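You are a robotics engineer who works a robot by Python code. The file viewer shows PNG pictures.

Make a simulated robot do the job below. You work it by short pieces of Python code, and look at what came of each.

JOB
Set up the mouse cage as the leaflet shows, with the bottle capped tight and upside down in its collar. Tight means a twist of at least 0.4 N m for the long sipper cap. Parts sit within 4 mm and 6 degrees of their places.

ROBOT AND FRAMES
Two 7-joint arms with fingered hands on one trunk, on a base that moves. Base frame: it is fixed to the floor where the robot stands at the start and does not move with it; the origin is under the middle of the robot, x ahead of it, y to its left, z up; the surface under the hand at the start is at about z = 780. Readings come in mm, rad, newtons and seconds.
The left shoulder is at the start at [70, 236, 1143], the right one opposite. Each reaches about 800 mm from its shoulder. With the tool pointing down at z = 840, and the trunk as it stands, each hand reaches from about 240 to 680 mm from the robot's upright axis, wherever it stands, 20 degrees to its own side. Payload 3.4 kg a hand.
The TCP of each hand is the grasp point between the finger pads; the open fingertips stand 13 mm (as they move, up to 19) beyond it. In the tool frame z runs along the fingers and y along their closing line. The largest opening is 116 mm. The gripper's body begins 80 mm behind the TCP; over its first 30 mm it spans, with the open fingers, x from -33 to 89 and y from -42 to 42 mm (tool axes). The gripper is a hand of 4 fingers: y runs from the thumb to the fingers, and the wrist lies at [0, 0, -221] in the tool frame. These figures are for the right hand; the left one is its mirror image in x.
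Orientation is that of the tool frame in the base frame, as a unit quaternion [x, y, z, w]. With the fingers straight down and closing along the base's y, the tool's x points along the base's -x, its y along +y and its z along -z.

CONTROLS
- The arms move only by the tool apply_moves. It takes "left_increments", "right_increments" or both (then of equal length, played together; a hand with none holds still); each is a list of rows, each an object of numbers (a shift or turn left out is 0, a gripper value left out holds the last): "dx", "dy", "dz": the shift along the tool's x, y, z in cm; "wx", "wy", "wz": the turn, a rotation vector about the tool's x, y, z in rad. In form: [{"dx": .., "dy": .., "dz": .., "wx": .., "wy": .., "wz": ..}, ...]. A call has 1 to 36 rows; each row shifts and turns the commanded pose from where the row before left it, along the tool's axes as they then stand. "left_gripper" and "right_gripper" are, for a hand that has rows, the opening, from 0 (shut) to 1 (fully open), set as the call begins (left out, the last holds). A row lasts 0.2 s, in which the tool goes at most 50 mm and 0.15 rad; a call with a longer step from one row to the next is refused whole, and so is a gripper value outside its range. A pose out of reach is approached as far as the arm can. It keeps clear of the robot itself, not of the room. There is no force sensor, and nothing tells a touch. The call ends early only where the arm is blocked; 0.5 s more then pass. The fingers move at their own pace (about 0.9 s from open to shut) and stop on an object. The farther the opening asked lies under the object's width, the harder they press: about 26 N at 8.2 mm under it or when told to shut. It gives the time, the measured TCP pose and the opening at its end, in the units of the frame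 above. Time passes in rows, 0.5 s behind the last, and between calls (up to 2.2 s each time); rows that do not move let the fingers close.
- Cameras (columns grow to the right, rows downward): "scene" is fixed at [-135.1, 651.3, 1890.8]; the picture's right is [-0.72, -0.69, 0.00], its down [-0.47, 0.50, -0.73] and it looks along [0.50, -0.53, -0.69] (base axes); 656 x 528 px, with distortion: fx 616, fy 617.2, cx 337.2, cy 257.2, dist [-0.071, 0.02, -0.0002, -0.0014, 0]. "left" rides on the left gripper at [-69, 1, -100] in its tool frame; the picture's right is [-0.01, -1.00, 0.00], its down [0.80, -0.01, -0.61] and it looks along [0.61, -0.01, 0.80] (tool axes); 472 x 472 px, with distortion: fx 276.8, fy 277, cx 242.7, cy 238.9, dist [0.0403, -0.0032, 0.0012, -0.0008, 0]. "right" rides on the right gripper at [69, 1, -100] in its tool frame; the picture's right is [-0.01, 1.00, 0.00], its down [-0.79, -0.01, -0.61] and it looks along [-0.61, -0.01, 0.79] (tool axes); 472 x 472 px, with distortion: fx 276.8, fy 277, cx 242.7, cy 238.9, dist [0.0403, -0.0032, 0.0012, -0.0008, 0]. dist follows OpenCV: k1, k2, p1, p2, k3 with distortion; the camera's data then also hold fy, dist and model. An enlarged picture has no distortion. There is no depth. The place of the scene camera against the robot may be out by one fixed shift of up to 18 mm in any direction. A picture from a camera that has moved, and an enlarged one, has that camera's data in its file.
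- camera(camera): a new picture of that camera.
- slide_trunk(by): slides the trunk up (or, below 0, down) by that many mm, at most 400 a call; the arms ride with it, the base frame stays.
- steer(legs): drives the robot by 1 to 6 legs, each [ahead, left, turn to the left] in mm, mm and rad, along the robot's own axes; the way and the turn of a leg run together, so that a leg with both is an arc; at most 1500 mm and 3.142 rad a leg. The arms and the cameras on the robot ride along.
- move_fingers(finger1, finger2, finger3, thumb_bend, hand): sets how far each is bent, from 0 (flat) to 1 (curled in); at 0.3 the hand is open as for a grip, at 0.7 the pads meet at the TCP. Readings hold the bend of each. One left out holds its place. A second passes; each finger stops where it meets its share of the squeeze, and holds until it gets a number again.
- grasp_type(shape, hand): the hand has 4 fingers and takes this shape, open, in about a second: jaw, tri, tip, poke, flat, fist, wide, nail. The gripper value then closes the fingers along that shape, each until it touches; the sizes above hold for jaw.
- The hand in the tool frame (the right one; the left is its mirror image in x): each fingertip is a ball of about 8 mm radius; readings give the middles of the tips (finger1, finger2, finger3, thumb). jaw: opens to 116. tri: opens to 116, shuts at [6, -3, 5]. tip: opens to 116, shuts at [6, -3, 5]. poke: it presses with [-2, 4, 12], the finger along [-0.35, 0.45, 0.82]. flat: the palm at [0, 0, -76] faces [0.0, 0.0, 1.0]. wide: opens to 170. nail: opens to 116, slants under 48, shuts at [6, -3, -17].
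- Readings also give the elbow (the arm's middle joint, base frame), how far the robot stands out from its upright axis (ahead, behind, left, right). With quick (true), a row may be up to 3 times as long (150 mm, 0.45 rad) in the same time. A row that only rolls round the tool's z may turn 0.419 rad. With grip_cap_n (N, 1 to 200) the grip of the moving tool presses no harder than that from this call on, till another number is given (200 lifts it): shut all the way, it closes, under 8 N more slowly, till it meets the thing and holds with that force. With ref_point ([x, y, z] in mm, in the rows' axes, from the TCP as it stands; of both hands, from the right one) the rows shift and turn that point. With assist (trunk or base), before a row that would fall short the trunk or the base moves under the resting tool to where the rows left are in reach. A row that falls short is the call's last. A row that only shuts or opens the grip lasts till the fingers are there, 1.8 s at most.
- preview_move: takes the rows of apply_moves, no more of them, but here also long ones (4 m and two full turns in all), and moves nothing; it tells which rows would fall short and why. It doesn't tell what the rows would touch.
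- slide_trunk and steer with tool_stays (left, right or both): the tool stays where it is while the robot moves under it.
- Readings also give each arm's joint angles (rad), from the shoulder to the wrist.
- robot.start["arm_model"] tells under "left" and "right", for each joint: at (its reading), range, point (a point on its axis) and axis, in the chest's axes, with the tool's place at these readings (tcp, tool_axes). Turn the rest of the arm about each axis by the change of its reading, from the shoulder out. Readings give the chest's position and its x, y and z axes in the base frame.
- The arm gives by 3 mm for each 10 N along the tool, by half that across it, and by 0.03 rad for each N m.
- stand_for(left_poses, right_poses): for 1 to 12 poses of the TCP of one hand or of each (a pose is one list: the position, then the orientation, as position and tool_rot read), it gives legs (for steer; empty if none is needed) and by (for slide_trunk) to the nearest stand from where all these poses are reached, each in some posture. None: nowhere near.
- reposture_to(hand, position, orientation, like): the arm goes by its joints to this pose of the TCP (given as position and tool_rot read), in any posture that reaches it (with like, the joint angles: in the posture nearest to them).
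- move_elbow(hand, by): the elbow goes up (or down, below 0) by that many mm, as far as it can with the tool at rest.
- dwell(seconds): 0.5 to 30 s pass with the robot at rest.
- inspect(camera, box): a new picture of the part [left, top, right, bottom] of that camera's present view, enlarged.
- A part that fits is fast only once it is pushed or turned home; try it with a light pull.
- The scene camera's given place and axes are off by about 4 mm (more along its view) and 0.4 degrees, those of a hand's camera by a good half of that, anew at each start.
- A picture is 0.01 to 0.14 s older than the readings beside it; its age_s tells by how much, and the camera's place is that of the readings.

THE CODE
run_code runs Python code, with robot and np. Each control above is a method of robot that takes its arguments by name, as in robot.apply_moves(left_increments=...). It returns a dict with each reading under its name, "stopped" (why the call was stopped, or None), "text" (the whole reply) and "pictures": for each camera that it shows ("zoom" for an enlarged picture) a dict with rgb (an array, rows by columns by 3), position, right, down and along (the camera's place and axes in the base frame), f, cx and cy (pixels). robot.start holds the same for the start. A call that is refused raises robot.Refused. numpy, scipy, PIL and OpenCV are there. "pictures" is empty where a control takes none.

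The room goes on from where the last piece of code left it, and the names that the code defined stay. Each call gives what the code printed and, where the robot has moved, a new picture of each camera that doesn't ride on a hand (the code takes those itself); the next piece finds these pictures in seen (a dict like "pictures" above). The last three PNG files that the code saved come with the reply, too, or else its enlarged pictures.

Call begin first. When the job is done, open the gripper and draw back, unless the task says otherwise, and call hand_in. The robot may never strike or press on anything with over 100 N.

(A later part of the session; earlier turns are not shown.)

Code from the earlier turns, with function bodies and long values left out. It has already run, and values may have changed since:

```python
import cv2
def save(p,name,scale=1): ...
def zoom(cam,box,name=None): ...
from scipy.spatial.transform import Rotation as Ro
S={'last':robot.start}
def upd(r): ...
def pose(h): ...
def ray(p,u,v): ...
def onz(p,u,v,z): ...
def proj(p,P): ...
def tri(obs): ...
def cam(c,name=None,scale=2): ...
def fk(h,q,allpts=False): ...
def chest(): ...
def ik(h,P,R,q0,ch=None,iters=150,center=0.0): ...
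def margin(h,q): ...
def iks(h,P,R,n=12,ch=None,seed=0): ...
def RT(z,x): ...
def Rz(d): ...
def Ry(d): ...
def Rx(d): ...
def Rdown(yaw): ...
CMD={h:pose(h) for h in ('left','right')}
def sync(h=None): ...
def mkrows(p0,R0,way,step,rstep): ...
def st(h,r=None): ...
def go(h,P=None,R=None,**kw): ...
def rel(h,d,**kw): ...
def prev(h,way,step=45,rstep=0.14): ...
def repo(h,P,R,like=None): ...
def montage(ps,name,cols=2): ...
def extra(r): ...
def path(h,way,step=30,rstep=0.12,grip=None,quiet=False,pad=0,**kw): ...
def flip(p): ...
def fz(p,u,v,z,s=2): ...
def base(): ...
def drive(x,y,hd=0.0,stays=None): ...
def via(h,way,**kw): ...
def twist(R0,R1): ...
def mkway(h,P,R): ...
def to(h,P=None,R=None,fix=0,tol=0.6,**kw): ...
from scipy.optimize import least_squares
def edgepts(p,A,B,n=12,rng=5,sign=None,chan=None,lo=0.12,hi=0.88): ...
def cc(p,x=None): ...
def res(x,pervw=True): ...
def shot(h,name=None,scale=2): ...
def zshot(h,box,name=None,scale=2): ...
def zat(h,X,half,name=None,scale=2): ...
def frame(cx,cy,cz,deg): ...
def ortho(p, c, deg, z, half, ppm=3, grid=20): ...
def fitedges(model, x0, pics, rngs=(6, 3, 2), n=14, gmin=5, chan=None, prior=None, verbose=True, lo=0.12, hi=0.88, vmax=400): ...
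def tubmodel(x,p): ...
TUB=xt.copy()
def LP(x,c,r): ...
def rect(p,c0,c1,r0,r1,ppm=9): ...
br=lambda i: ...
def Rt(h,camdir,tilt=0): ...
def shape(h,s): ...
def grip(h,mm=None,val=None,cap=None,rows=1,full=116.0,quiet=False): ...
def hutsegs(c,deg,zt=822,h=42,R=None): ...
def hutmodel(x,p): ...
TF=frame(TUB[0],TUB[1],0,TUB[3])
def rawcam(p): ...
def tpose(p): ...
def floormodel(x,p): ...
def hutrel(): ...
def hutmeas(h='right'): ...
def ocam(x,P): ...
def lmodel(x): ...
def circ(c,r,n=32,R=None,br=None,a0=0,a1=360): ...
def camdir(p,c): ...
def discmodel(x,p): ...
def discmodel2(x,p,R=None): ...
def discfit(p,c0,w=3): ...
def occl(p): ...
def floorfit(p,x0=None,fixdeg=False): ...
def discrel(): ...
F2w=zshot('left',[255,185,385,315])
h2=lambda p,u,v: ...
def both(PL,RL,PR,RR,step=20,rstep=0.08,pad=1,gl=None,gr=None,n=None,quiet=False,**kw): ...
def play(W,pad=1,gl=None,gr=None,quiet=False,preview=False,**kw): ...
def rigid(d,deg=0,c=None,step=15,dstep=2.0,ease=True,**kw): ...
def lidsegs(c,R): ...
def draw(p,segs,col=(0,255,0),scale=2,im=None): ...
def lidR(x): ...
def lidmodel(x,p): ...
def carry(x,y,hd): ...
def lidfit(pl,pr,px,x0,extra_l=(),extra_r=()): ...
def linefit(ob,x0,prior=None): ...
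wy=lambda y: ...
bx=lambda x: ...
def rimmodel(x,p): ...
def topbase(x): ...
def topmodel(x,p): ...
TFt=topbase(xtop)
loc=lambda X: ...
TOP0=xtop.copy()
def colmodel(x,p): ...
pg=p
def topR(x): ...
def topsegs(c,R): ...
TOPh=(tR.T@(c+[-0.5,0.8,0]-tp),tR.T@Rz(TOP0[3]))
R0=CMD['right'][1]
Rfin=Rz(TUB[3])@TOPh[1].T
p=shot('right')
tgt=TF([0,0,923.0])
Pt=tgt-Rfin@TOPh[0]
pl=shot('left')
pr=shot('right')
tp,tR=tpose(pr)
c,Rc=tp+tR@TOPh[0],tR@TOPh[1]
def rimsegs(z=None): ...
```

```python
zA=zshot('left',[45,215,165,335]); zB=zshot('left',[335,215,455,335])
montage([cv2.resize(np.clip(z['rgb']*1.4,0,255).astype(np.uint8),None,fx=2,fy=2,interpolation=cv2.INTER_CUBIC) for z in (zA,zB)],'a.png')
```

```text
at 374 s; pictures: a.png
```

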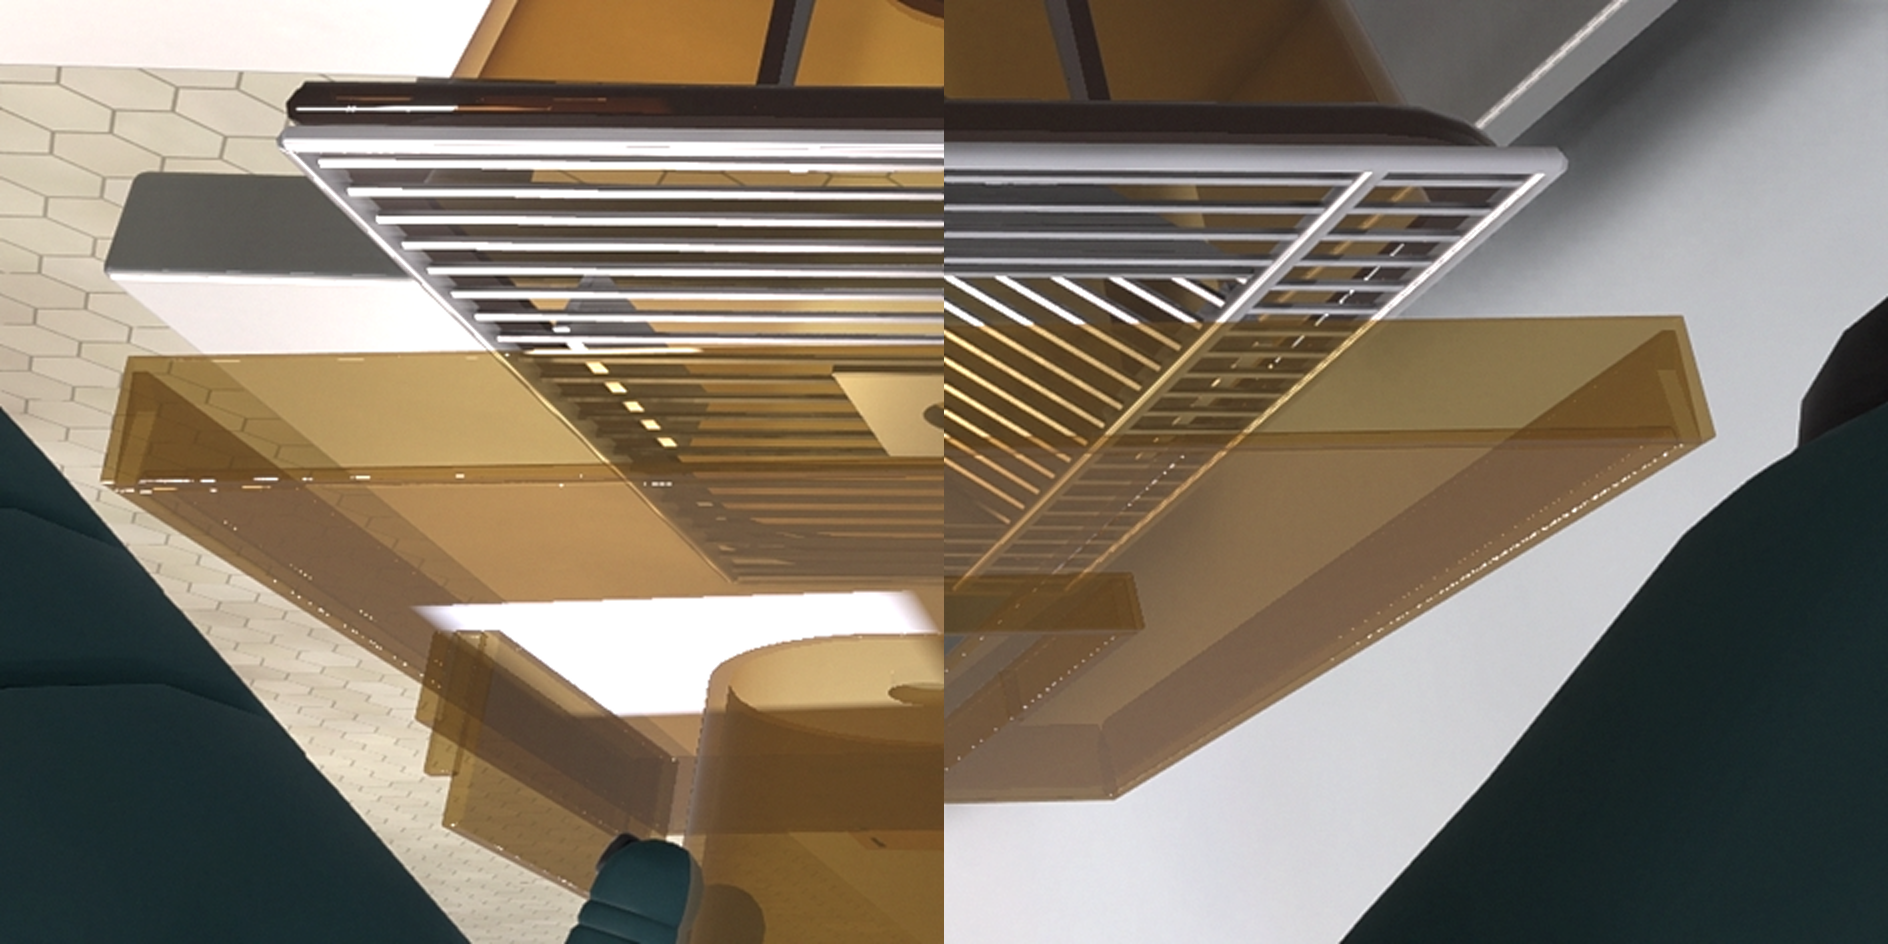

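```python
def ptfit(obs,x0,prior=None,lines=()):
    def rs(x):
        R=topR(x); r=[]
        for p,m,uv in obs:
            m=m(x) if callable(m) else m
            r+=list((proj(p,x[:3]+R@np.array(m,float))[0]-(np.array(uv)/2-0.25))*277/p['f']*(2 if p['f']>500 else 1))
        for p,(a,b),uv in lines:
            A,B=x[:3]+R@np.array(a,float),x[:3]+R@np.array(b,float); o,d=ray(p,uv[0]/2-0.25,uv[1]/2-0.25); N=np.cross(A-o,B-o); r.append(277*N@d/np.linalg.norm(N))
        return np.r_[r,prior(x)] if prior else np.array(r)
    s=least_squares(rs,x0); print('fit',s.x,'res',s.fun,'in tub',(s.x[:3]-[TUB[0],TUB[1],TUB[2]])@Rz(TUB[3])); return s.x
xl_=ptfit([(zA,(-186.5,101.5,0),(278,143)),(zB,(186.5,101.5,0),(624,162)),(zA,(-186.5,-101.5,0),(732,583))],[*TF([0,0,917.5]),-3.05,0,0],prior=lambda x:[x[4]*5,x[5]*5])
ob=[(zA,(-193,107.3,0),(102,485)),(zA,lambda x:(-193,107.3,-x[6]),(129,357)),(zB,(193,107.3,0),(772,436)),(zB,lambda x:(193,107.3,-x[6]),(739,316)),(zB,(193,-107.3,0),(171,799))]
xt1=ptfit(ob,[*c,-3,0,1,16])
xt2=ptfit(ob+[(pr,(-110,0,0),(499,372))],[*c,-3,0,1,16],lines=[(pr,((-193,107.3,0),(0,107.3,0)),(680,620)),(pr,((-193,107.3,0),(-193,0,0)),(941,3))])
```

```text
fit [ 634.98 -650.07  917.18   -2.82   -0.     -0.04] res [ 0.1   0.13  0.03 -0.12 -0.2  -0.03 -0.   -0.22] in tub [-0.2  -2.25  1.7 ]
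fit [ 634.47 -651.58  965.71   -3.36   -0.17    1.51   17.31] res [-1.29 -0.51  1.31  0.53  1.3  -0.19 -1.32  0.34  0.   -0.24] in tub [-0.63 -3.79 50.23]
fit [ 634.57 -651.18  965.59   -3.43   -0.09    1.5    17.23] res [-1.57 -0.92  0.99  0.18  1.91 -0.26 -0.66  0.37 -0.03 -0.59 -0.87 -2.04  0.87 -1.85] in tub [-0.55 -3.39 50.11]
at 374 s; pictures: none, as the robot has not moved
```

```python
def about(h,c,dR,d,**kw):
    P,R=CMD[h]; c=np.array(c,float); return go(h,c+dR@(P-c)+np.array(d,float),dR@R,**kw)
ay=Rz(TUB[3])@np.array([0,1,0.])
about('right',xt1[:3],Rz(0.5)@Ro.from_rotvec(ay*np.radians(-1.55)).as_matrix(),[0.5,1.3,-25],step=6,pad=1)
zA=zshot('left',[45,215,165,335]); zB=zshot('left',[335,215,455,335]); pr=shot('right')
def showz(zs,name,g=1.4): montage([cv2.resize(np.clip(z['rgb']*g,0,255).astype(np.uint8),None,fx=2,fy=2,interpolation=cv2.INTER_CUBIC) for z in zs],name)
showz([zA,zB],'a.png'); save(pr,'b.png',2)
```

```text
right t 376.3 pos [ 529.6 -639.9  983.9] err [1.22 0.79 0.6 ] rerr(deg) [ 0.21  0.05 -0.06] gap 55.0 q [ 1.79  1.07 -1.61  2.07 -1.43  1.64  0.96] stopped None
at 376 s; pictures: scene, a.png, b.png
```

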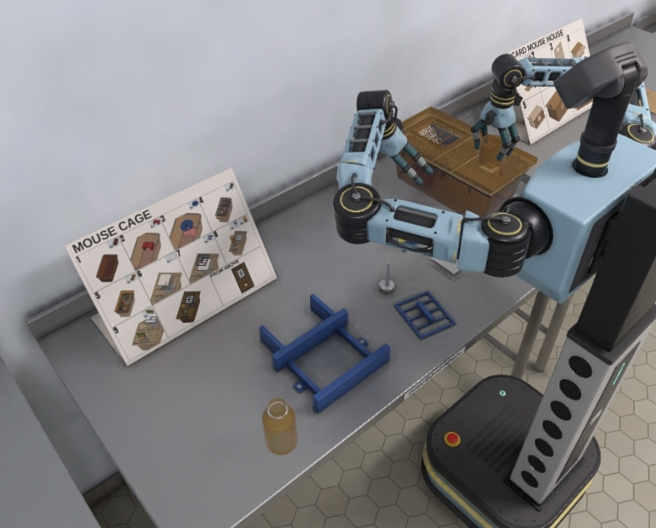

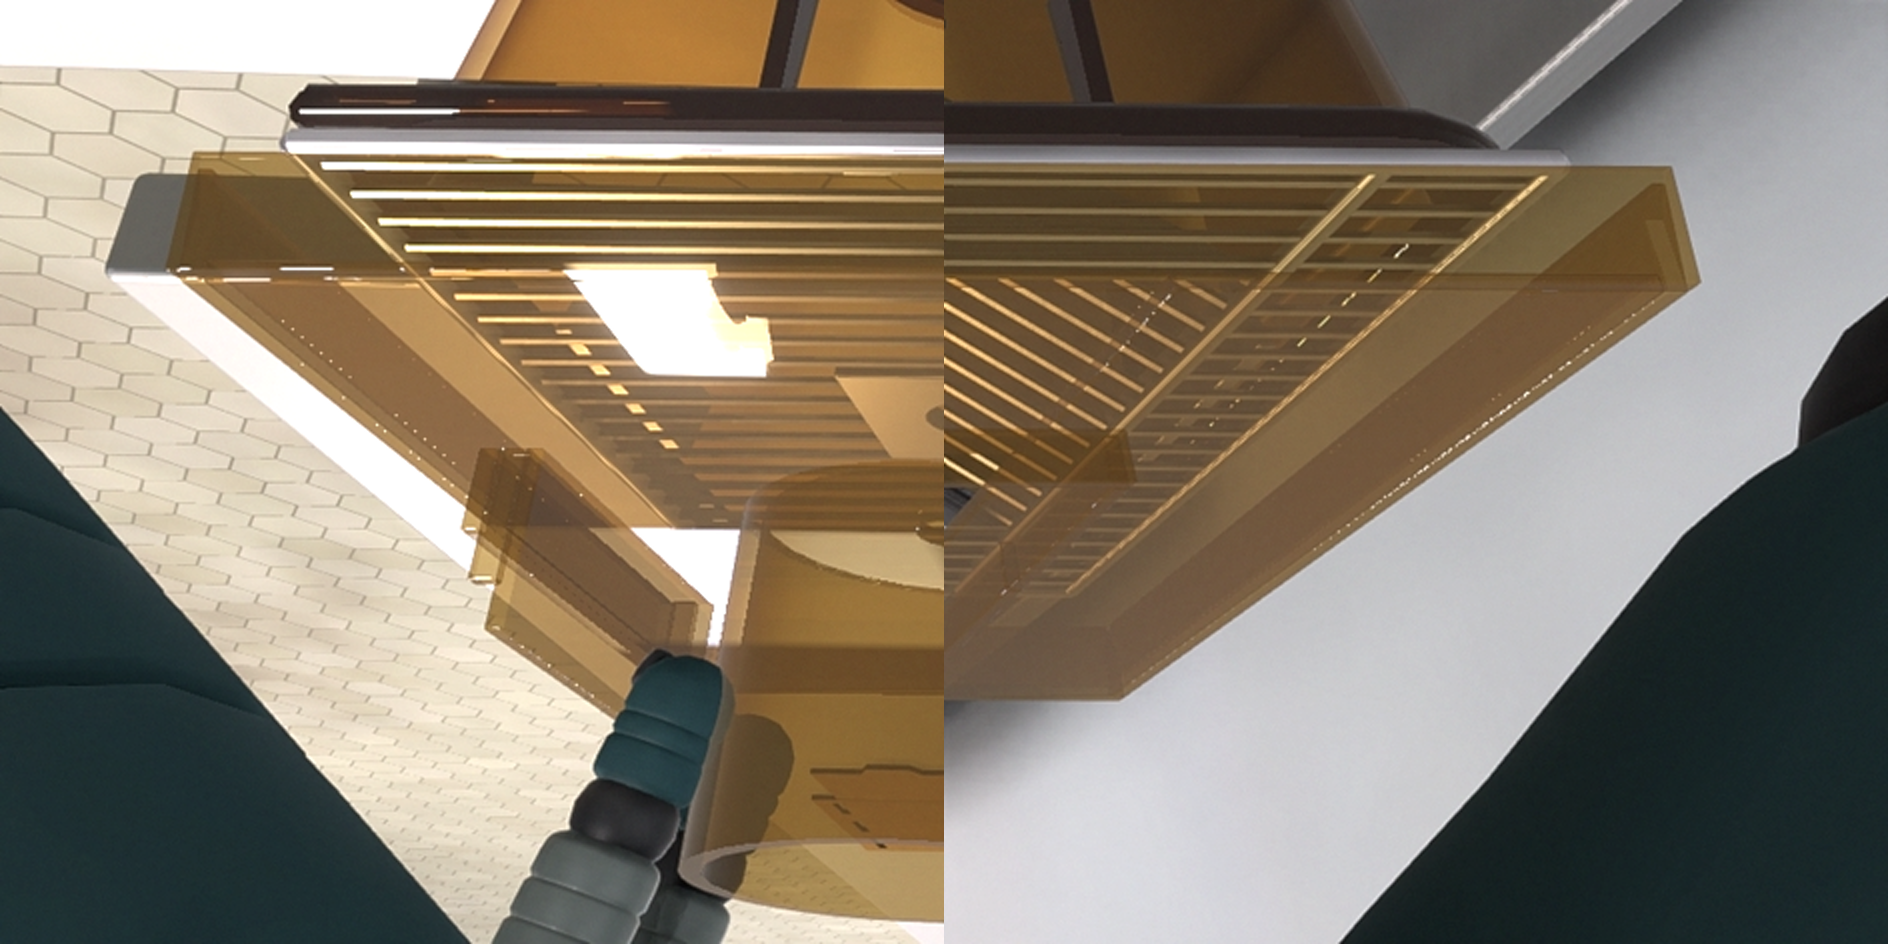

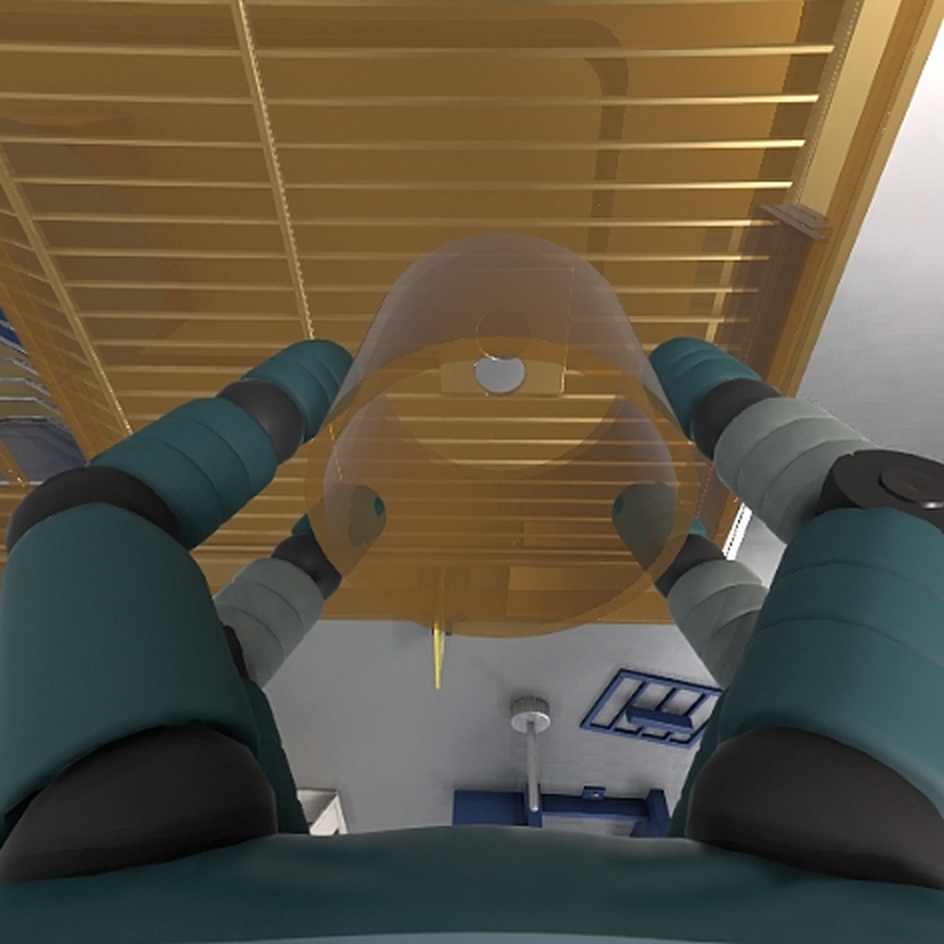

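```python
xl_=ptfit([(zA,(-186.5,101.5,0),(281,145)),(zB,(186.5,101.5,0),(628,164))],[*TF([0,0,917.5]),-3.05,0,0],prior=lambda x:[x[4]*5,x[5]*5,(x[3]+2.85)*2])
ob=[(zA,(-193,107.3,0),(167,273)),(zA,lambda x:(-193,107.3,-x[6]),(194,152)),(zB,(193,107.3,0),(757,282)),(zB,lambda x:(193,107.3,-x[6]),(729,167)),(zB,(193,-107.3,0),(177,700))]
xt1=ptfit(ob,[*c,-3,0,1,16])
print('lid hole seen by right',(onz(pr,502/2,334/2,919.2)-[TUB[0],TUB[1],0])@Rz(TUB[3]),'top hole',(onz(pr,499/2,371/2,xt1[2])-[TUB[0],TUB[1],0])@Rz(TUB[3]))
```

```text
fit [ 635.12 -649.85  917.16   -2.9    -0.     -0.01] res [-0.    0.04  0.   -0.04 -0.   -0.07 -0.1 ] in tub [-0.07 -2.03  1.68]
fit [ 636.11 -647.64  940.4    -2.75   -0.1     0.07   17.58] res [-1.33 -0.74  1.34  0.76  1.48 -0.02 -1.5   0.2   0.01 -0.27] in tub [ 0.8   0.23 24.92]
lid hole seen by right [-110.32   -0.45  919.2 ] top hole [-109.5     1.44  940.4 ]
at 376 s; pictures: none, as the robot has not moved
```

```python
about('right',xt1[:3],Rz(-0.1),Rz(-3)@np.array([-0.85,-2.0,-1]),step=6,pad=1)
rel('right',[0,0,-10],step=2.5,pad=1)
zA=zshot('left',[45,200,165,320]); zB=zshot('left',[335,200,455,320]); pr=shot('right')
showz([zA,zB],'a.png'); save(pr,'b.png',2)
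```

```text
right t 377.3 pos [ 527.1 -642.2  983.3] err [-0.33  0.26  1.  ] rerr(deg) [0.21 0.05 0.04] gap 55.0 q [ 1.79  1.08 -1.61  2.07 -1.43  1.64  0.96] stopped None
right t 378.9 pos [ 526.2 -642.5  972.6] err [-1.23 -0.04  0.3 ] rerr(deg) [0.21 0.05 0.04] gap 55.0 q [ 1.77  1.09 -1.62  2.08 -1.45  1.62  0.96] stopped None
at 379 s; pictures: scene, a.png, b.png
```

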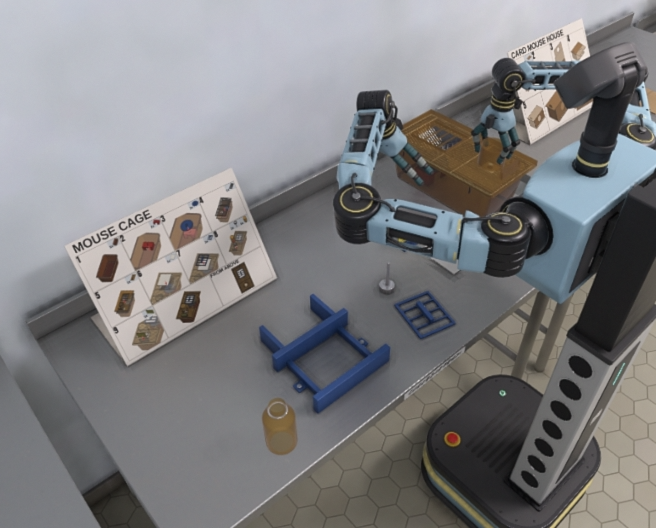

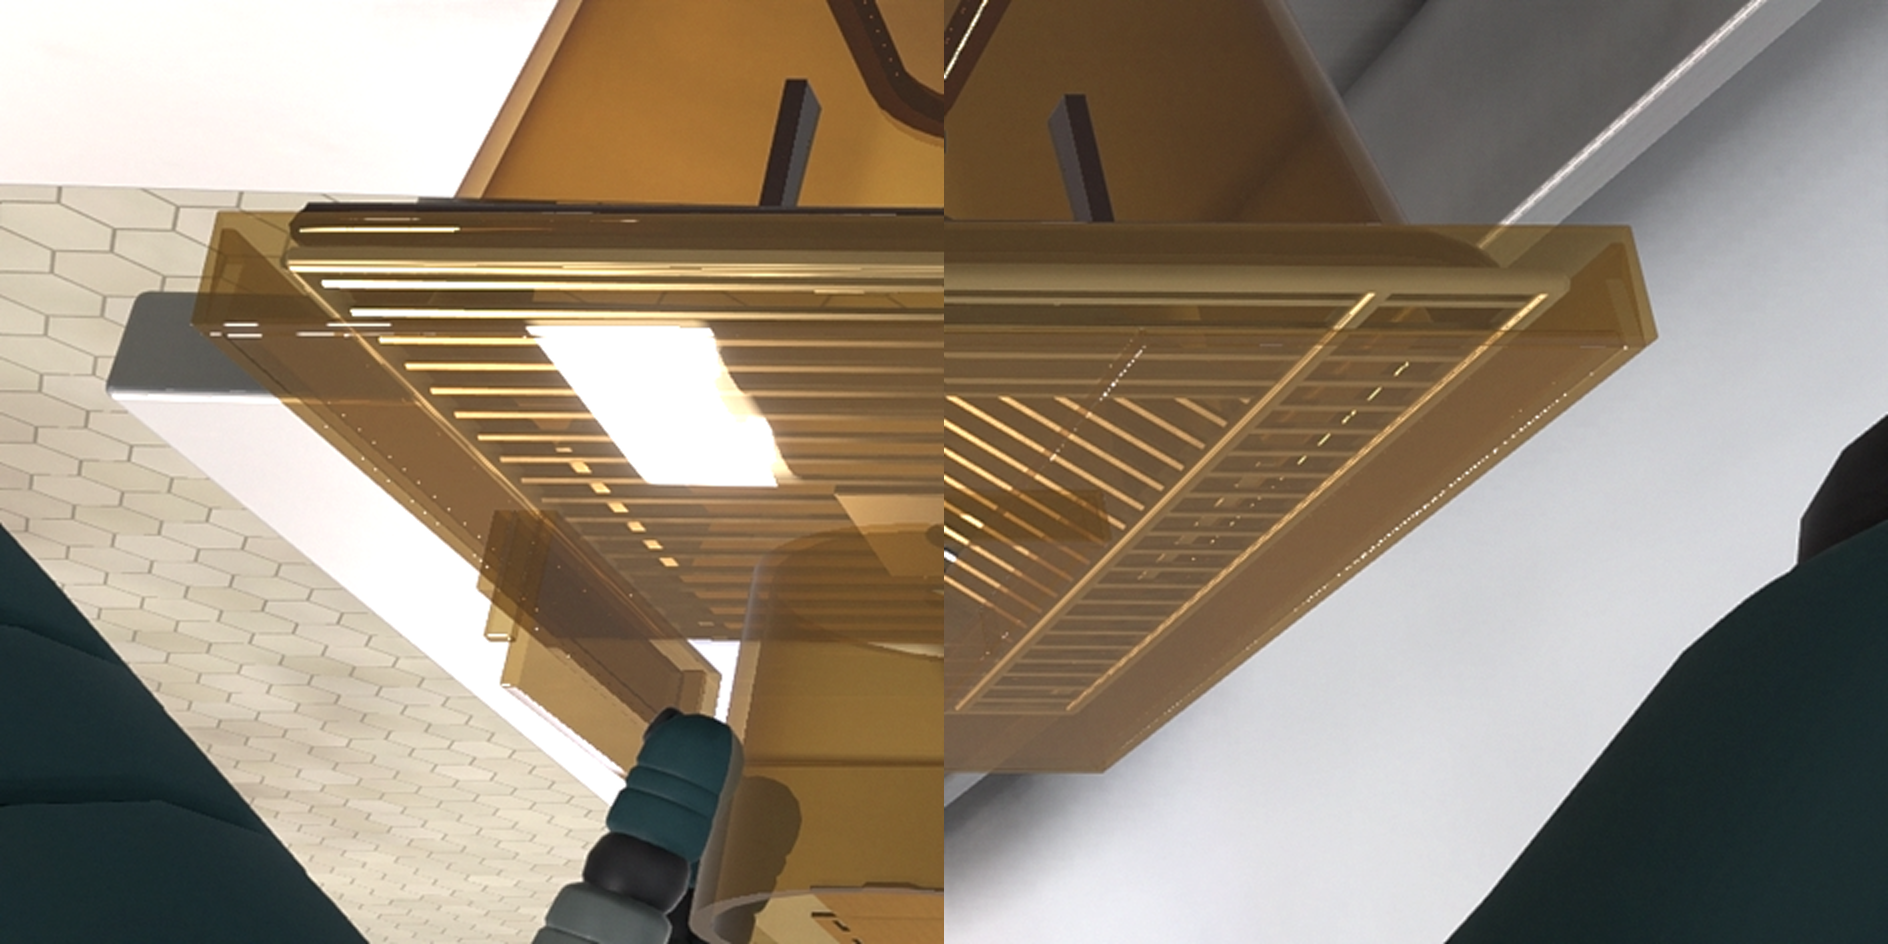

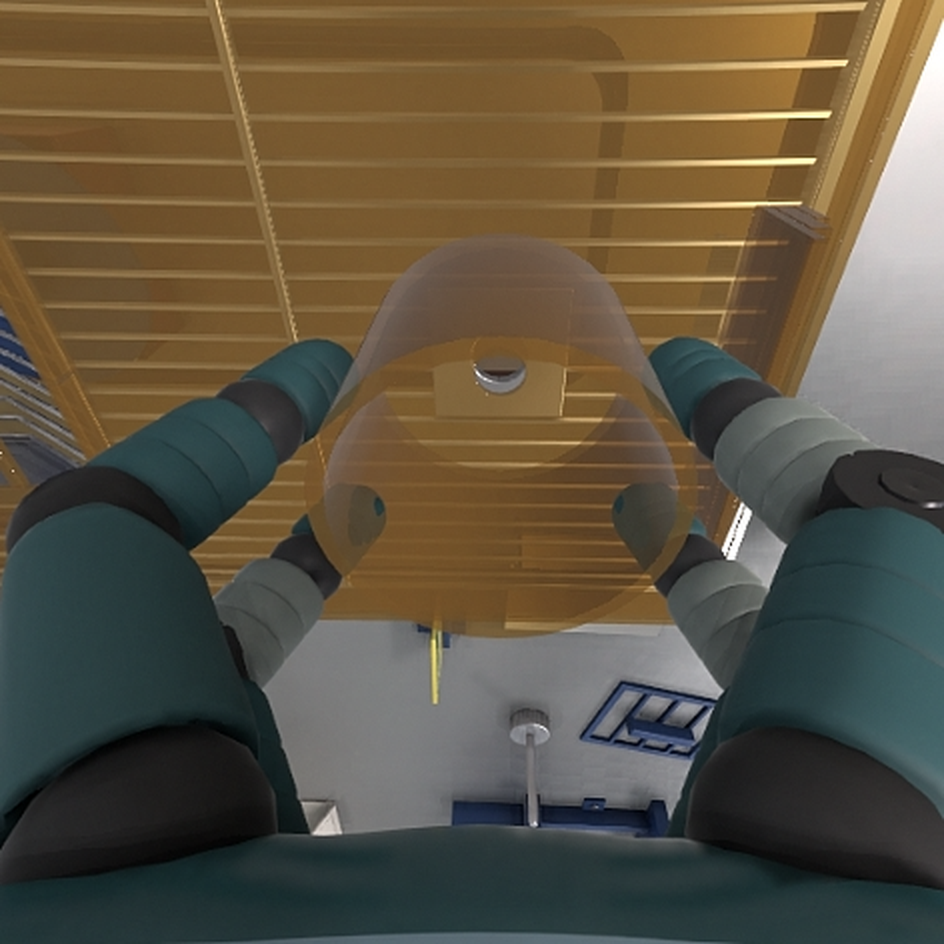

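```python
for dz in (-4,-2.5,-2,-2):
    rel('right',[0,0,dz],step=2,pad=1)
zA=zshot('left',[45,200,165,320]); zB=zshot('left',[335,200,455,320]); pr=shot('right')
showz([zA,zB],'a.png'); save(pr,'b.png',2)
```

```text
right t 380.1 pos [ 525.7 -642.2  969.7] err [-1.73  0.26  1.4 ] rerr(deg) [0.21 0.05 0.04] gap 55.0 q [ 1.76  1.09 -1.63  2.08 -1.46  1.61  0.96] stopped None
right t 381.3 pos [ 527.  -643.1  967.1] err [-0.43 -0.64  1.3 ] rerr(deg) [0.21 0.21 0.04] gap 55.0 q [ 1.76  1.09 -1.63  2.08 -1.46  1.61  0.96] stopped None
right t 382.3 pos [ 527.8 -642.7  964.4] err [ 0.37 -0.24  0.6 ] rerr(deg) [0.29 0.13 0.04] gap 54.9 q [ 1.76  1.1  -1.63  2.09 -1.47  1.6   0.96] stopped None
right t 383.3 pos [ 527.1 -643.2  963.5] err [-0.33 -0.74  1.7 ] rerr(deg) [ 0.05  0.06 -0.04] gap 54.9 q [ 1.75  1.09 -1.63  2.08 -1.47  1.6   0.96] stopped None
at 383 s; pictures: scene, a.png, b.png
```

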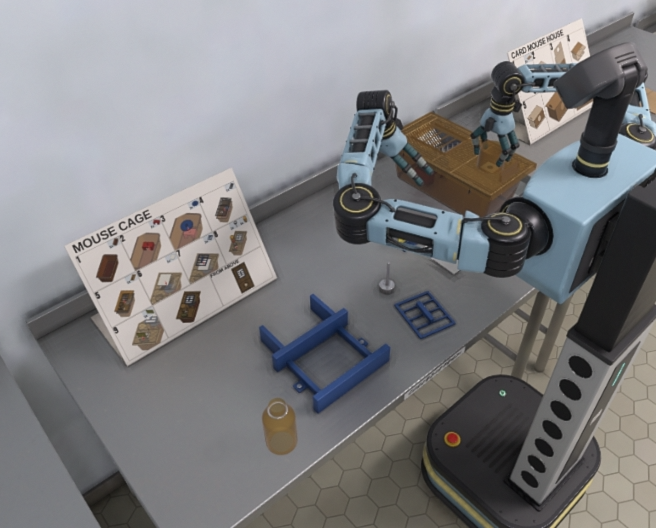

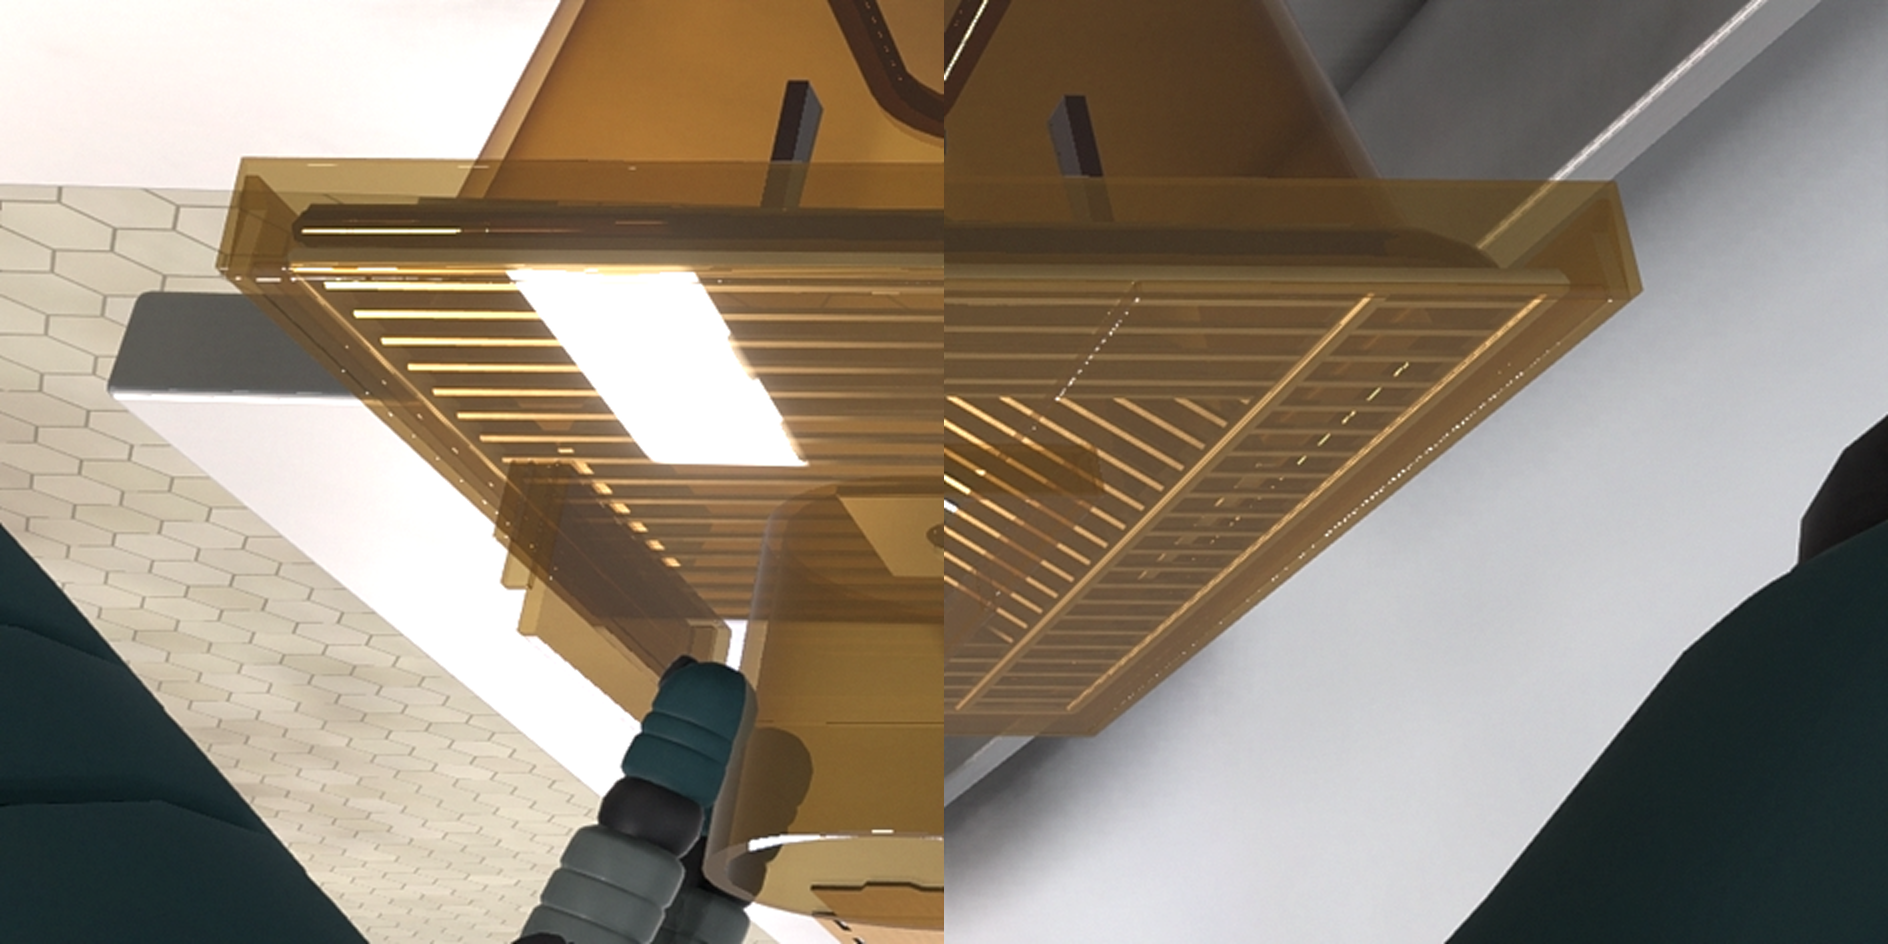

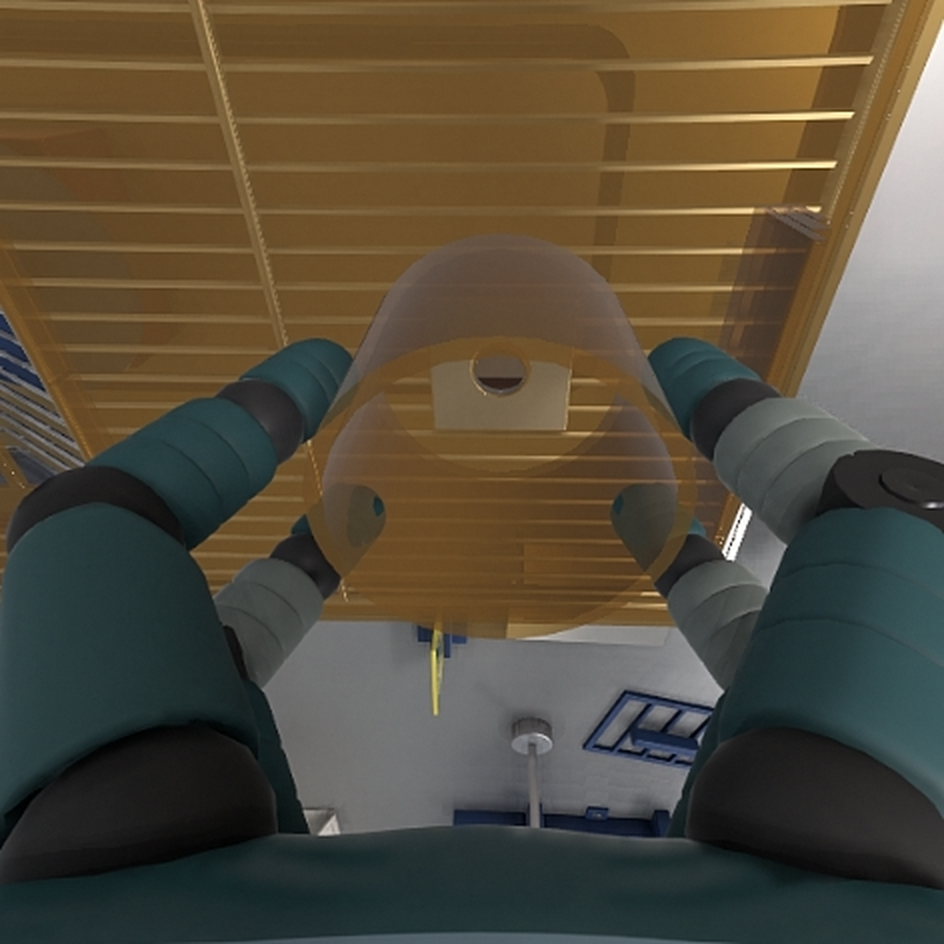

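```python
rel('right',[0,0,-3],step=1.5,pad=1)
zA1=zshot('left',[45,200,165,320]); zB1=zshot('left',[335,200,455,320])
rel('right',[0,0,4],step=2,pad=1)
grip('right',90,rows=2)
rel('right',[0,0,70],step=12,pad=1)
zA2=zshot('left',[45,200,165,320]); zB2=zshot('left',[335,200,455,320])
montage([np.clip(z['rgb']*1.4,0,255).astype(np.uint8) for z in (zA,zA1,zA2,zB,zB1,zB2)],'a.png',3)
pr=shot('right','b.png')
```

```text
right t 384.5 pos [ 527.1 -643.1  963.3] err [-0.33 -0.64  4.5 ] rerr(deg) [ 0.13 -0.03 -0.04] gap 54.9 q [ 1.75  1.09 -1.63  2.08 -1.48  1.6   0.96] stopped None
right t 385.7 pos [ 527.  -643.3  963.7] err [-0.43 -0.84  0.9 ] rerr(deg) [ 0.05  0.06 -0.04] gap 54.9 q [ 1.75  1.09 -1.63  2.09 -1.47  1.6   0.96] stopped None
right gap 90.1 bend [0.39, 0.39, 0.39, 0.39] tips [[18.3, 53.2, 5.3], [-19.6, 52.8, 5.0], [-18.5, -53.6, 5.4], [18.2, -53.0, 4.3]] pos [526.9, -643.7, 963.7] {} None
right t 388.8 pos [ 527.2 -641.7 1035.1] err [-0.23  0.76  2.3 ] rerr(deg) [ 0.05  0.06 -0.04] gap 90.3 q [ 1.9   1.05 -1.57  2.01 -1.32  1.74  0.95] stopped None
at 389 s; pictures: scene, a.png, b.png
```

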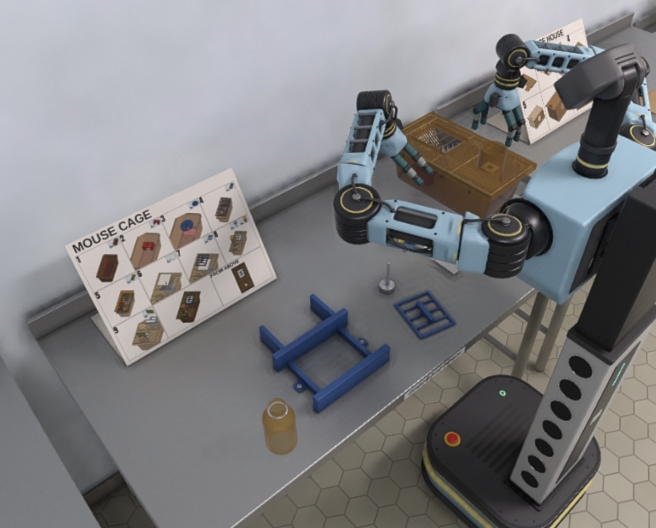

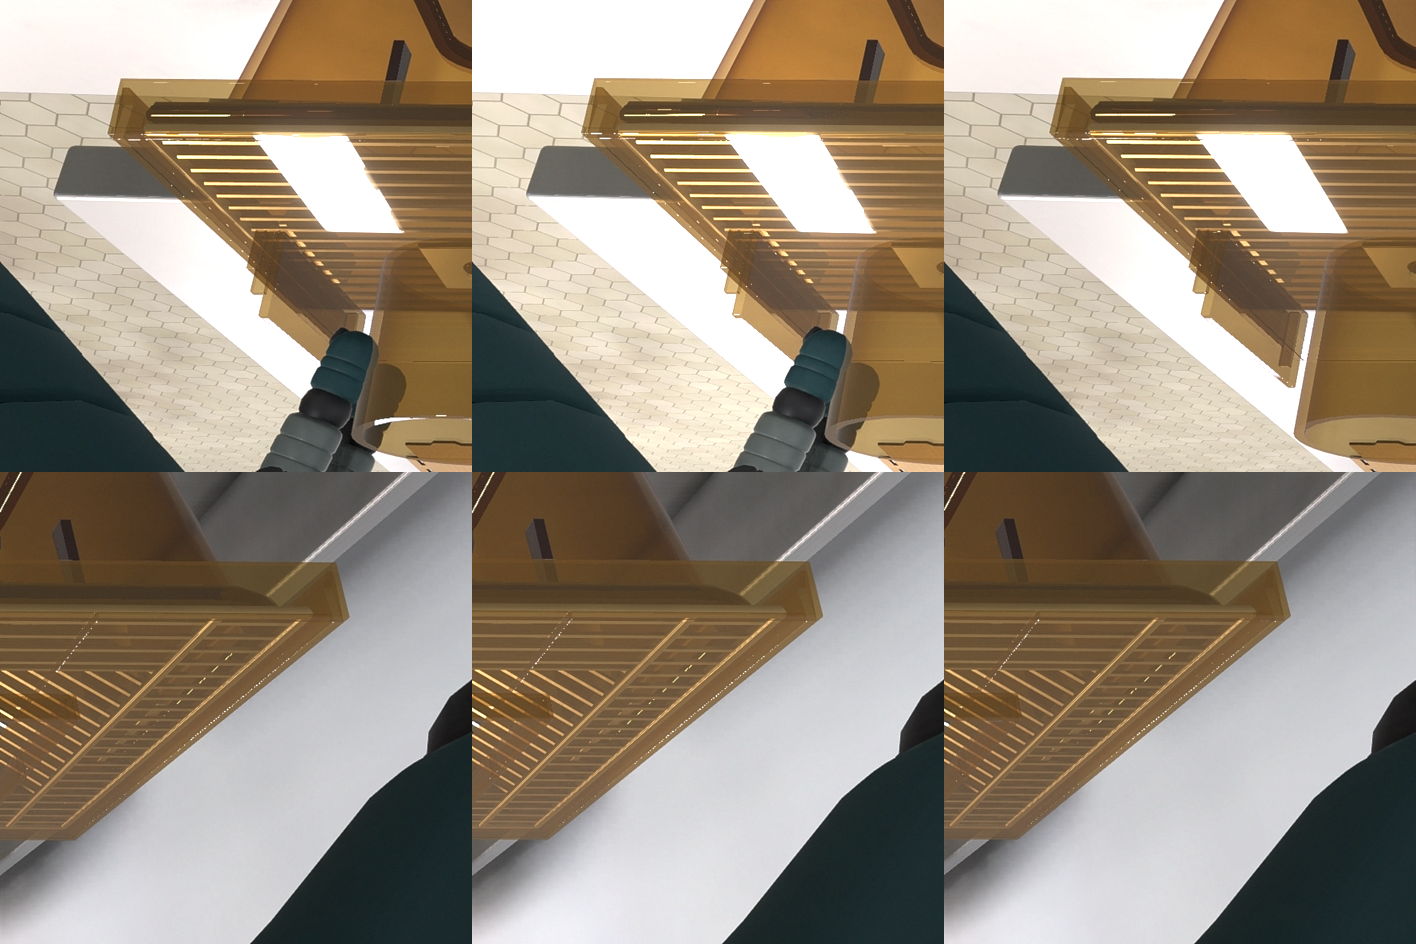

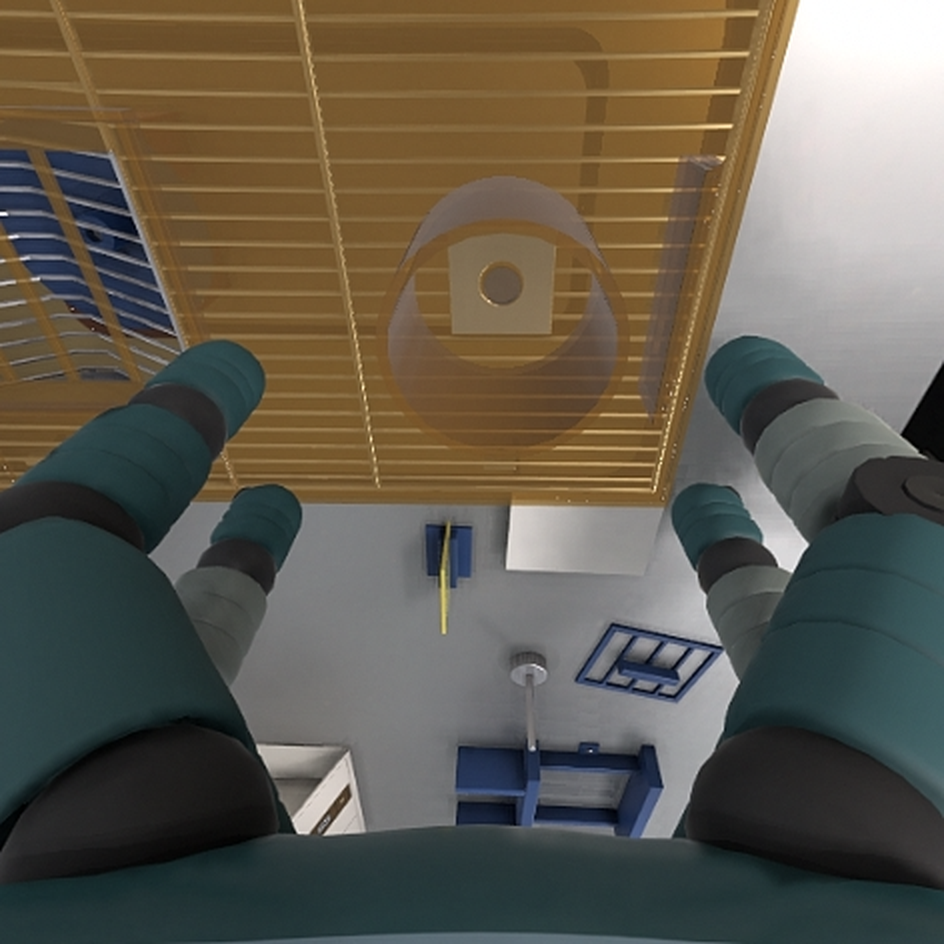

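```python
to('left',[520,-60,1050],Rt('left',30,0),step=45,rstep=0.14)
shape('right','wide')
to('right',TF([50,-15,1040]),Rt('right',267),step=30,pad=2)
RC=TF([70,0,923])
E1=shot('right'); E1z=zat('right',RC,105)
to('right',TF([45,0,1040]),Rt('right',177),step=30,pad=2)
E2=shot('right'); E2z=zat('right',RC,105)
showz([E1z,E2z],'a.png',1.7)
```

```text
left t 391.1 pos [ 520.   -61.5 1050.6] err [ 0.  -1.5  0.6] rerr(deg) [0.3  0.2  0.27] gap 170.0 q [ 1.59  1.46 -1.15  2.09 -1.34  1.95 -0.28] stopped None
right t 394.7 pos [ 684.2 -667.  1038. ] err [-0.23 -1.53 -2.  ] rerr(deg) [ 0.09  0.24 -0.08] gap 169.6 q [ 1.82  0.61 -1.59  1.14 -1.44  1.76  0.51] stopped None
right t 397.9 pos [ 680.9 -652.3 1039.7] err [ 0.67 -2.08 -0.3 ] rerr(deg) [-0.46  0.01 -0.21] gap 169.6 q [ 1.84  0.6  -1.64  1.18 -1.4   1.74  2.13] stopped None
at 398 s; pictures: scene, a.png
```

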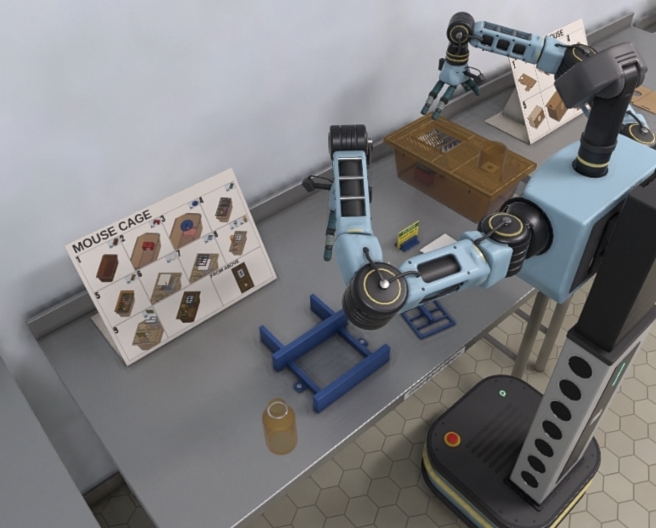

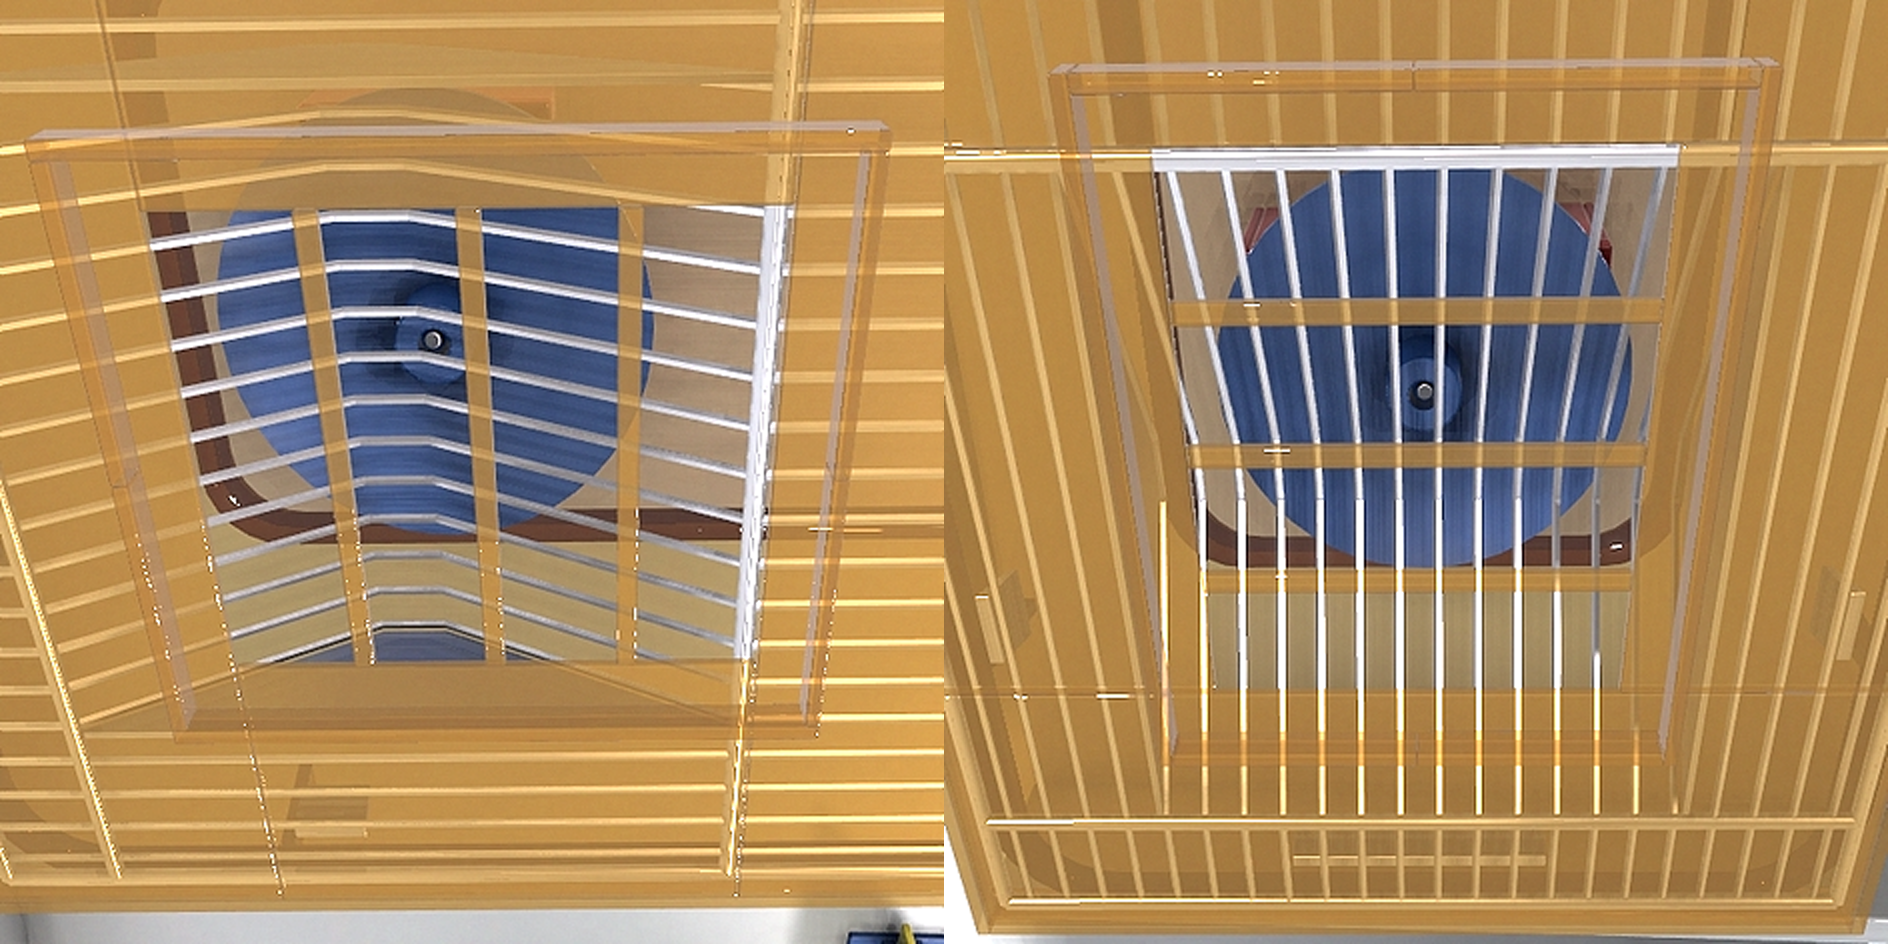

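```python
tl=lambda X:(np.array(X)-[TUB[0],TUB[1],0])@Rz(TUB[3])
for k,(a,b) in {'out+-':((27,145),(219,765)),'out--':((890,133),(105,75)),'out-+':((818,737),(837,63)),'out++':((177,743),(732,765)),'in--':((871,153),(127,95)),
  'win+-':((147,211),(275,688)),'win--':((794,206),(208,150)),'win-+':((753,658),(736,145)),'win++':((238,662),(677,688))}.items():
    X,e=tri([h2(E1z,*a),h2(E2z,*b)]); print(k,tl(X),e)
ims=[np.clip(ortho(p,TF([70,0,0])[:2],TUB[3],930.5,(75,65),6,grid=10)*1.5,0,255).astype(np.uint8) for p in (E1z,E2z)]
montage(ims,'a.png')
F2wo=ortho(F2w,TFt([70.5,0,0])[:2],TOP0[3],TOP0[2]+7.5,(75,65),6,grid=10); save(np.clip(F2wo*1.7,0,255).astype(np.uint8),'b.png')
```

```text
out+- [131.69 -53.46 930.79] [0.3, 0.3]
out-- [  4.36 -54.13 930.54] [0.0, 0.0]
out-+ [  3.71  53.59 929.89] [0.1, 0.1]
out++ [131.36  53.22 931.42] [0.4, 0.4]
in-- [  6.92 -51.41 930.54] [0.2, 0.2]
win+- [119.57 -41.99 919.95] [0.4, 0.4]
win-- [ 16.27 -42.21 921.05] [0.2, 0.2]
win-+ [ 16.51  42.05 918.83] [0.4, 0.4]
win++ [120.17  42.23 919.1 ] [0.6, 0.6]
at 398 s; pictures: a.png, b.png
```

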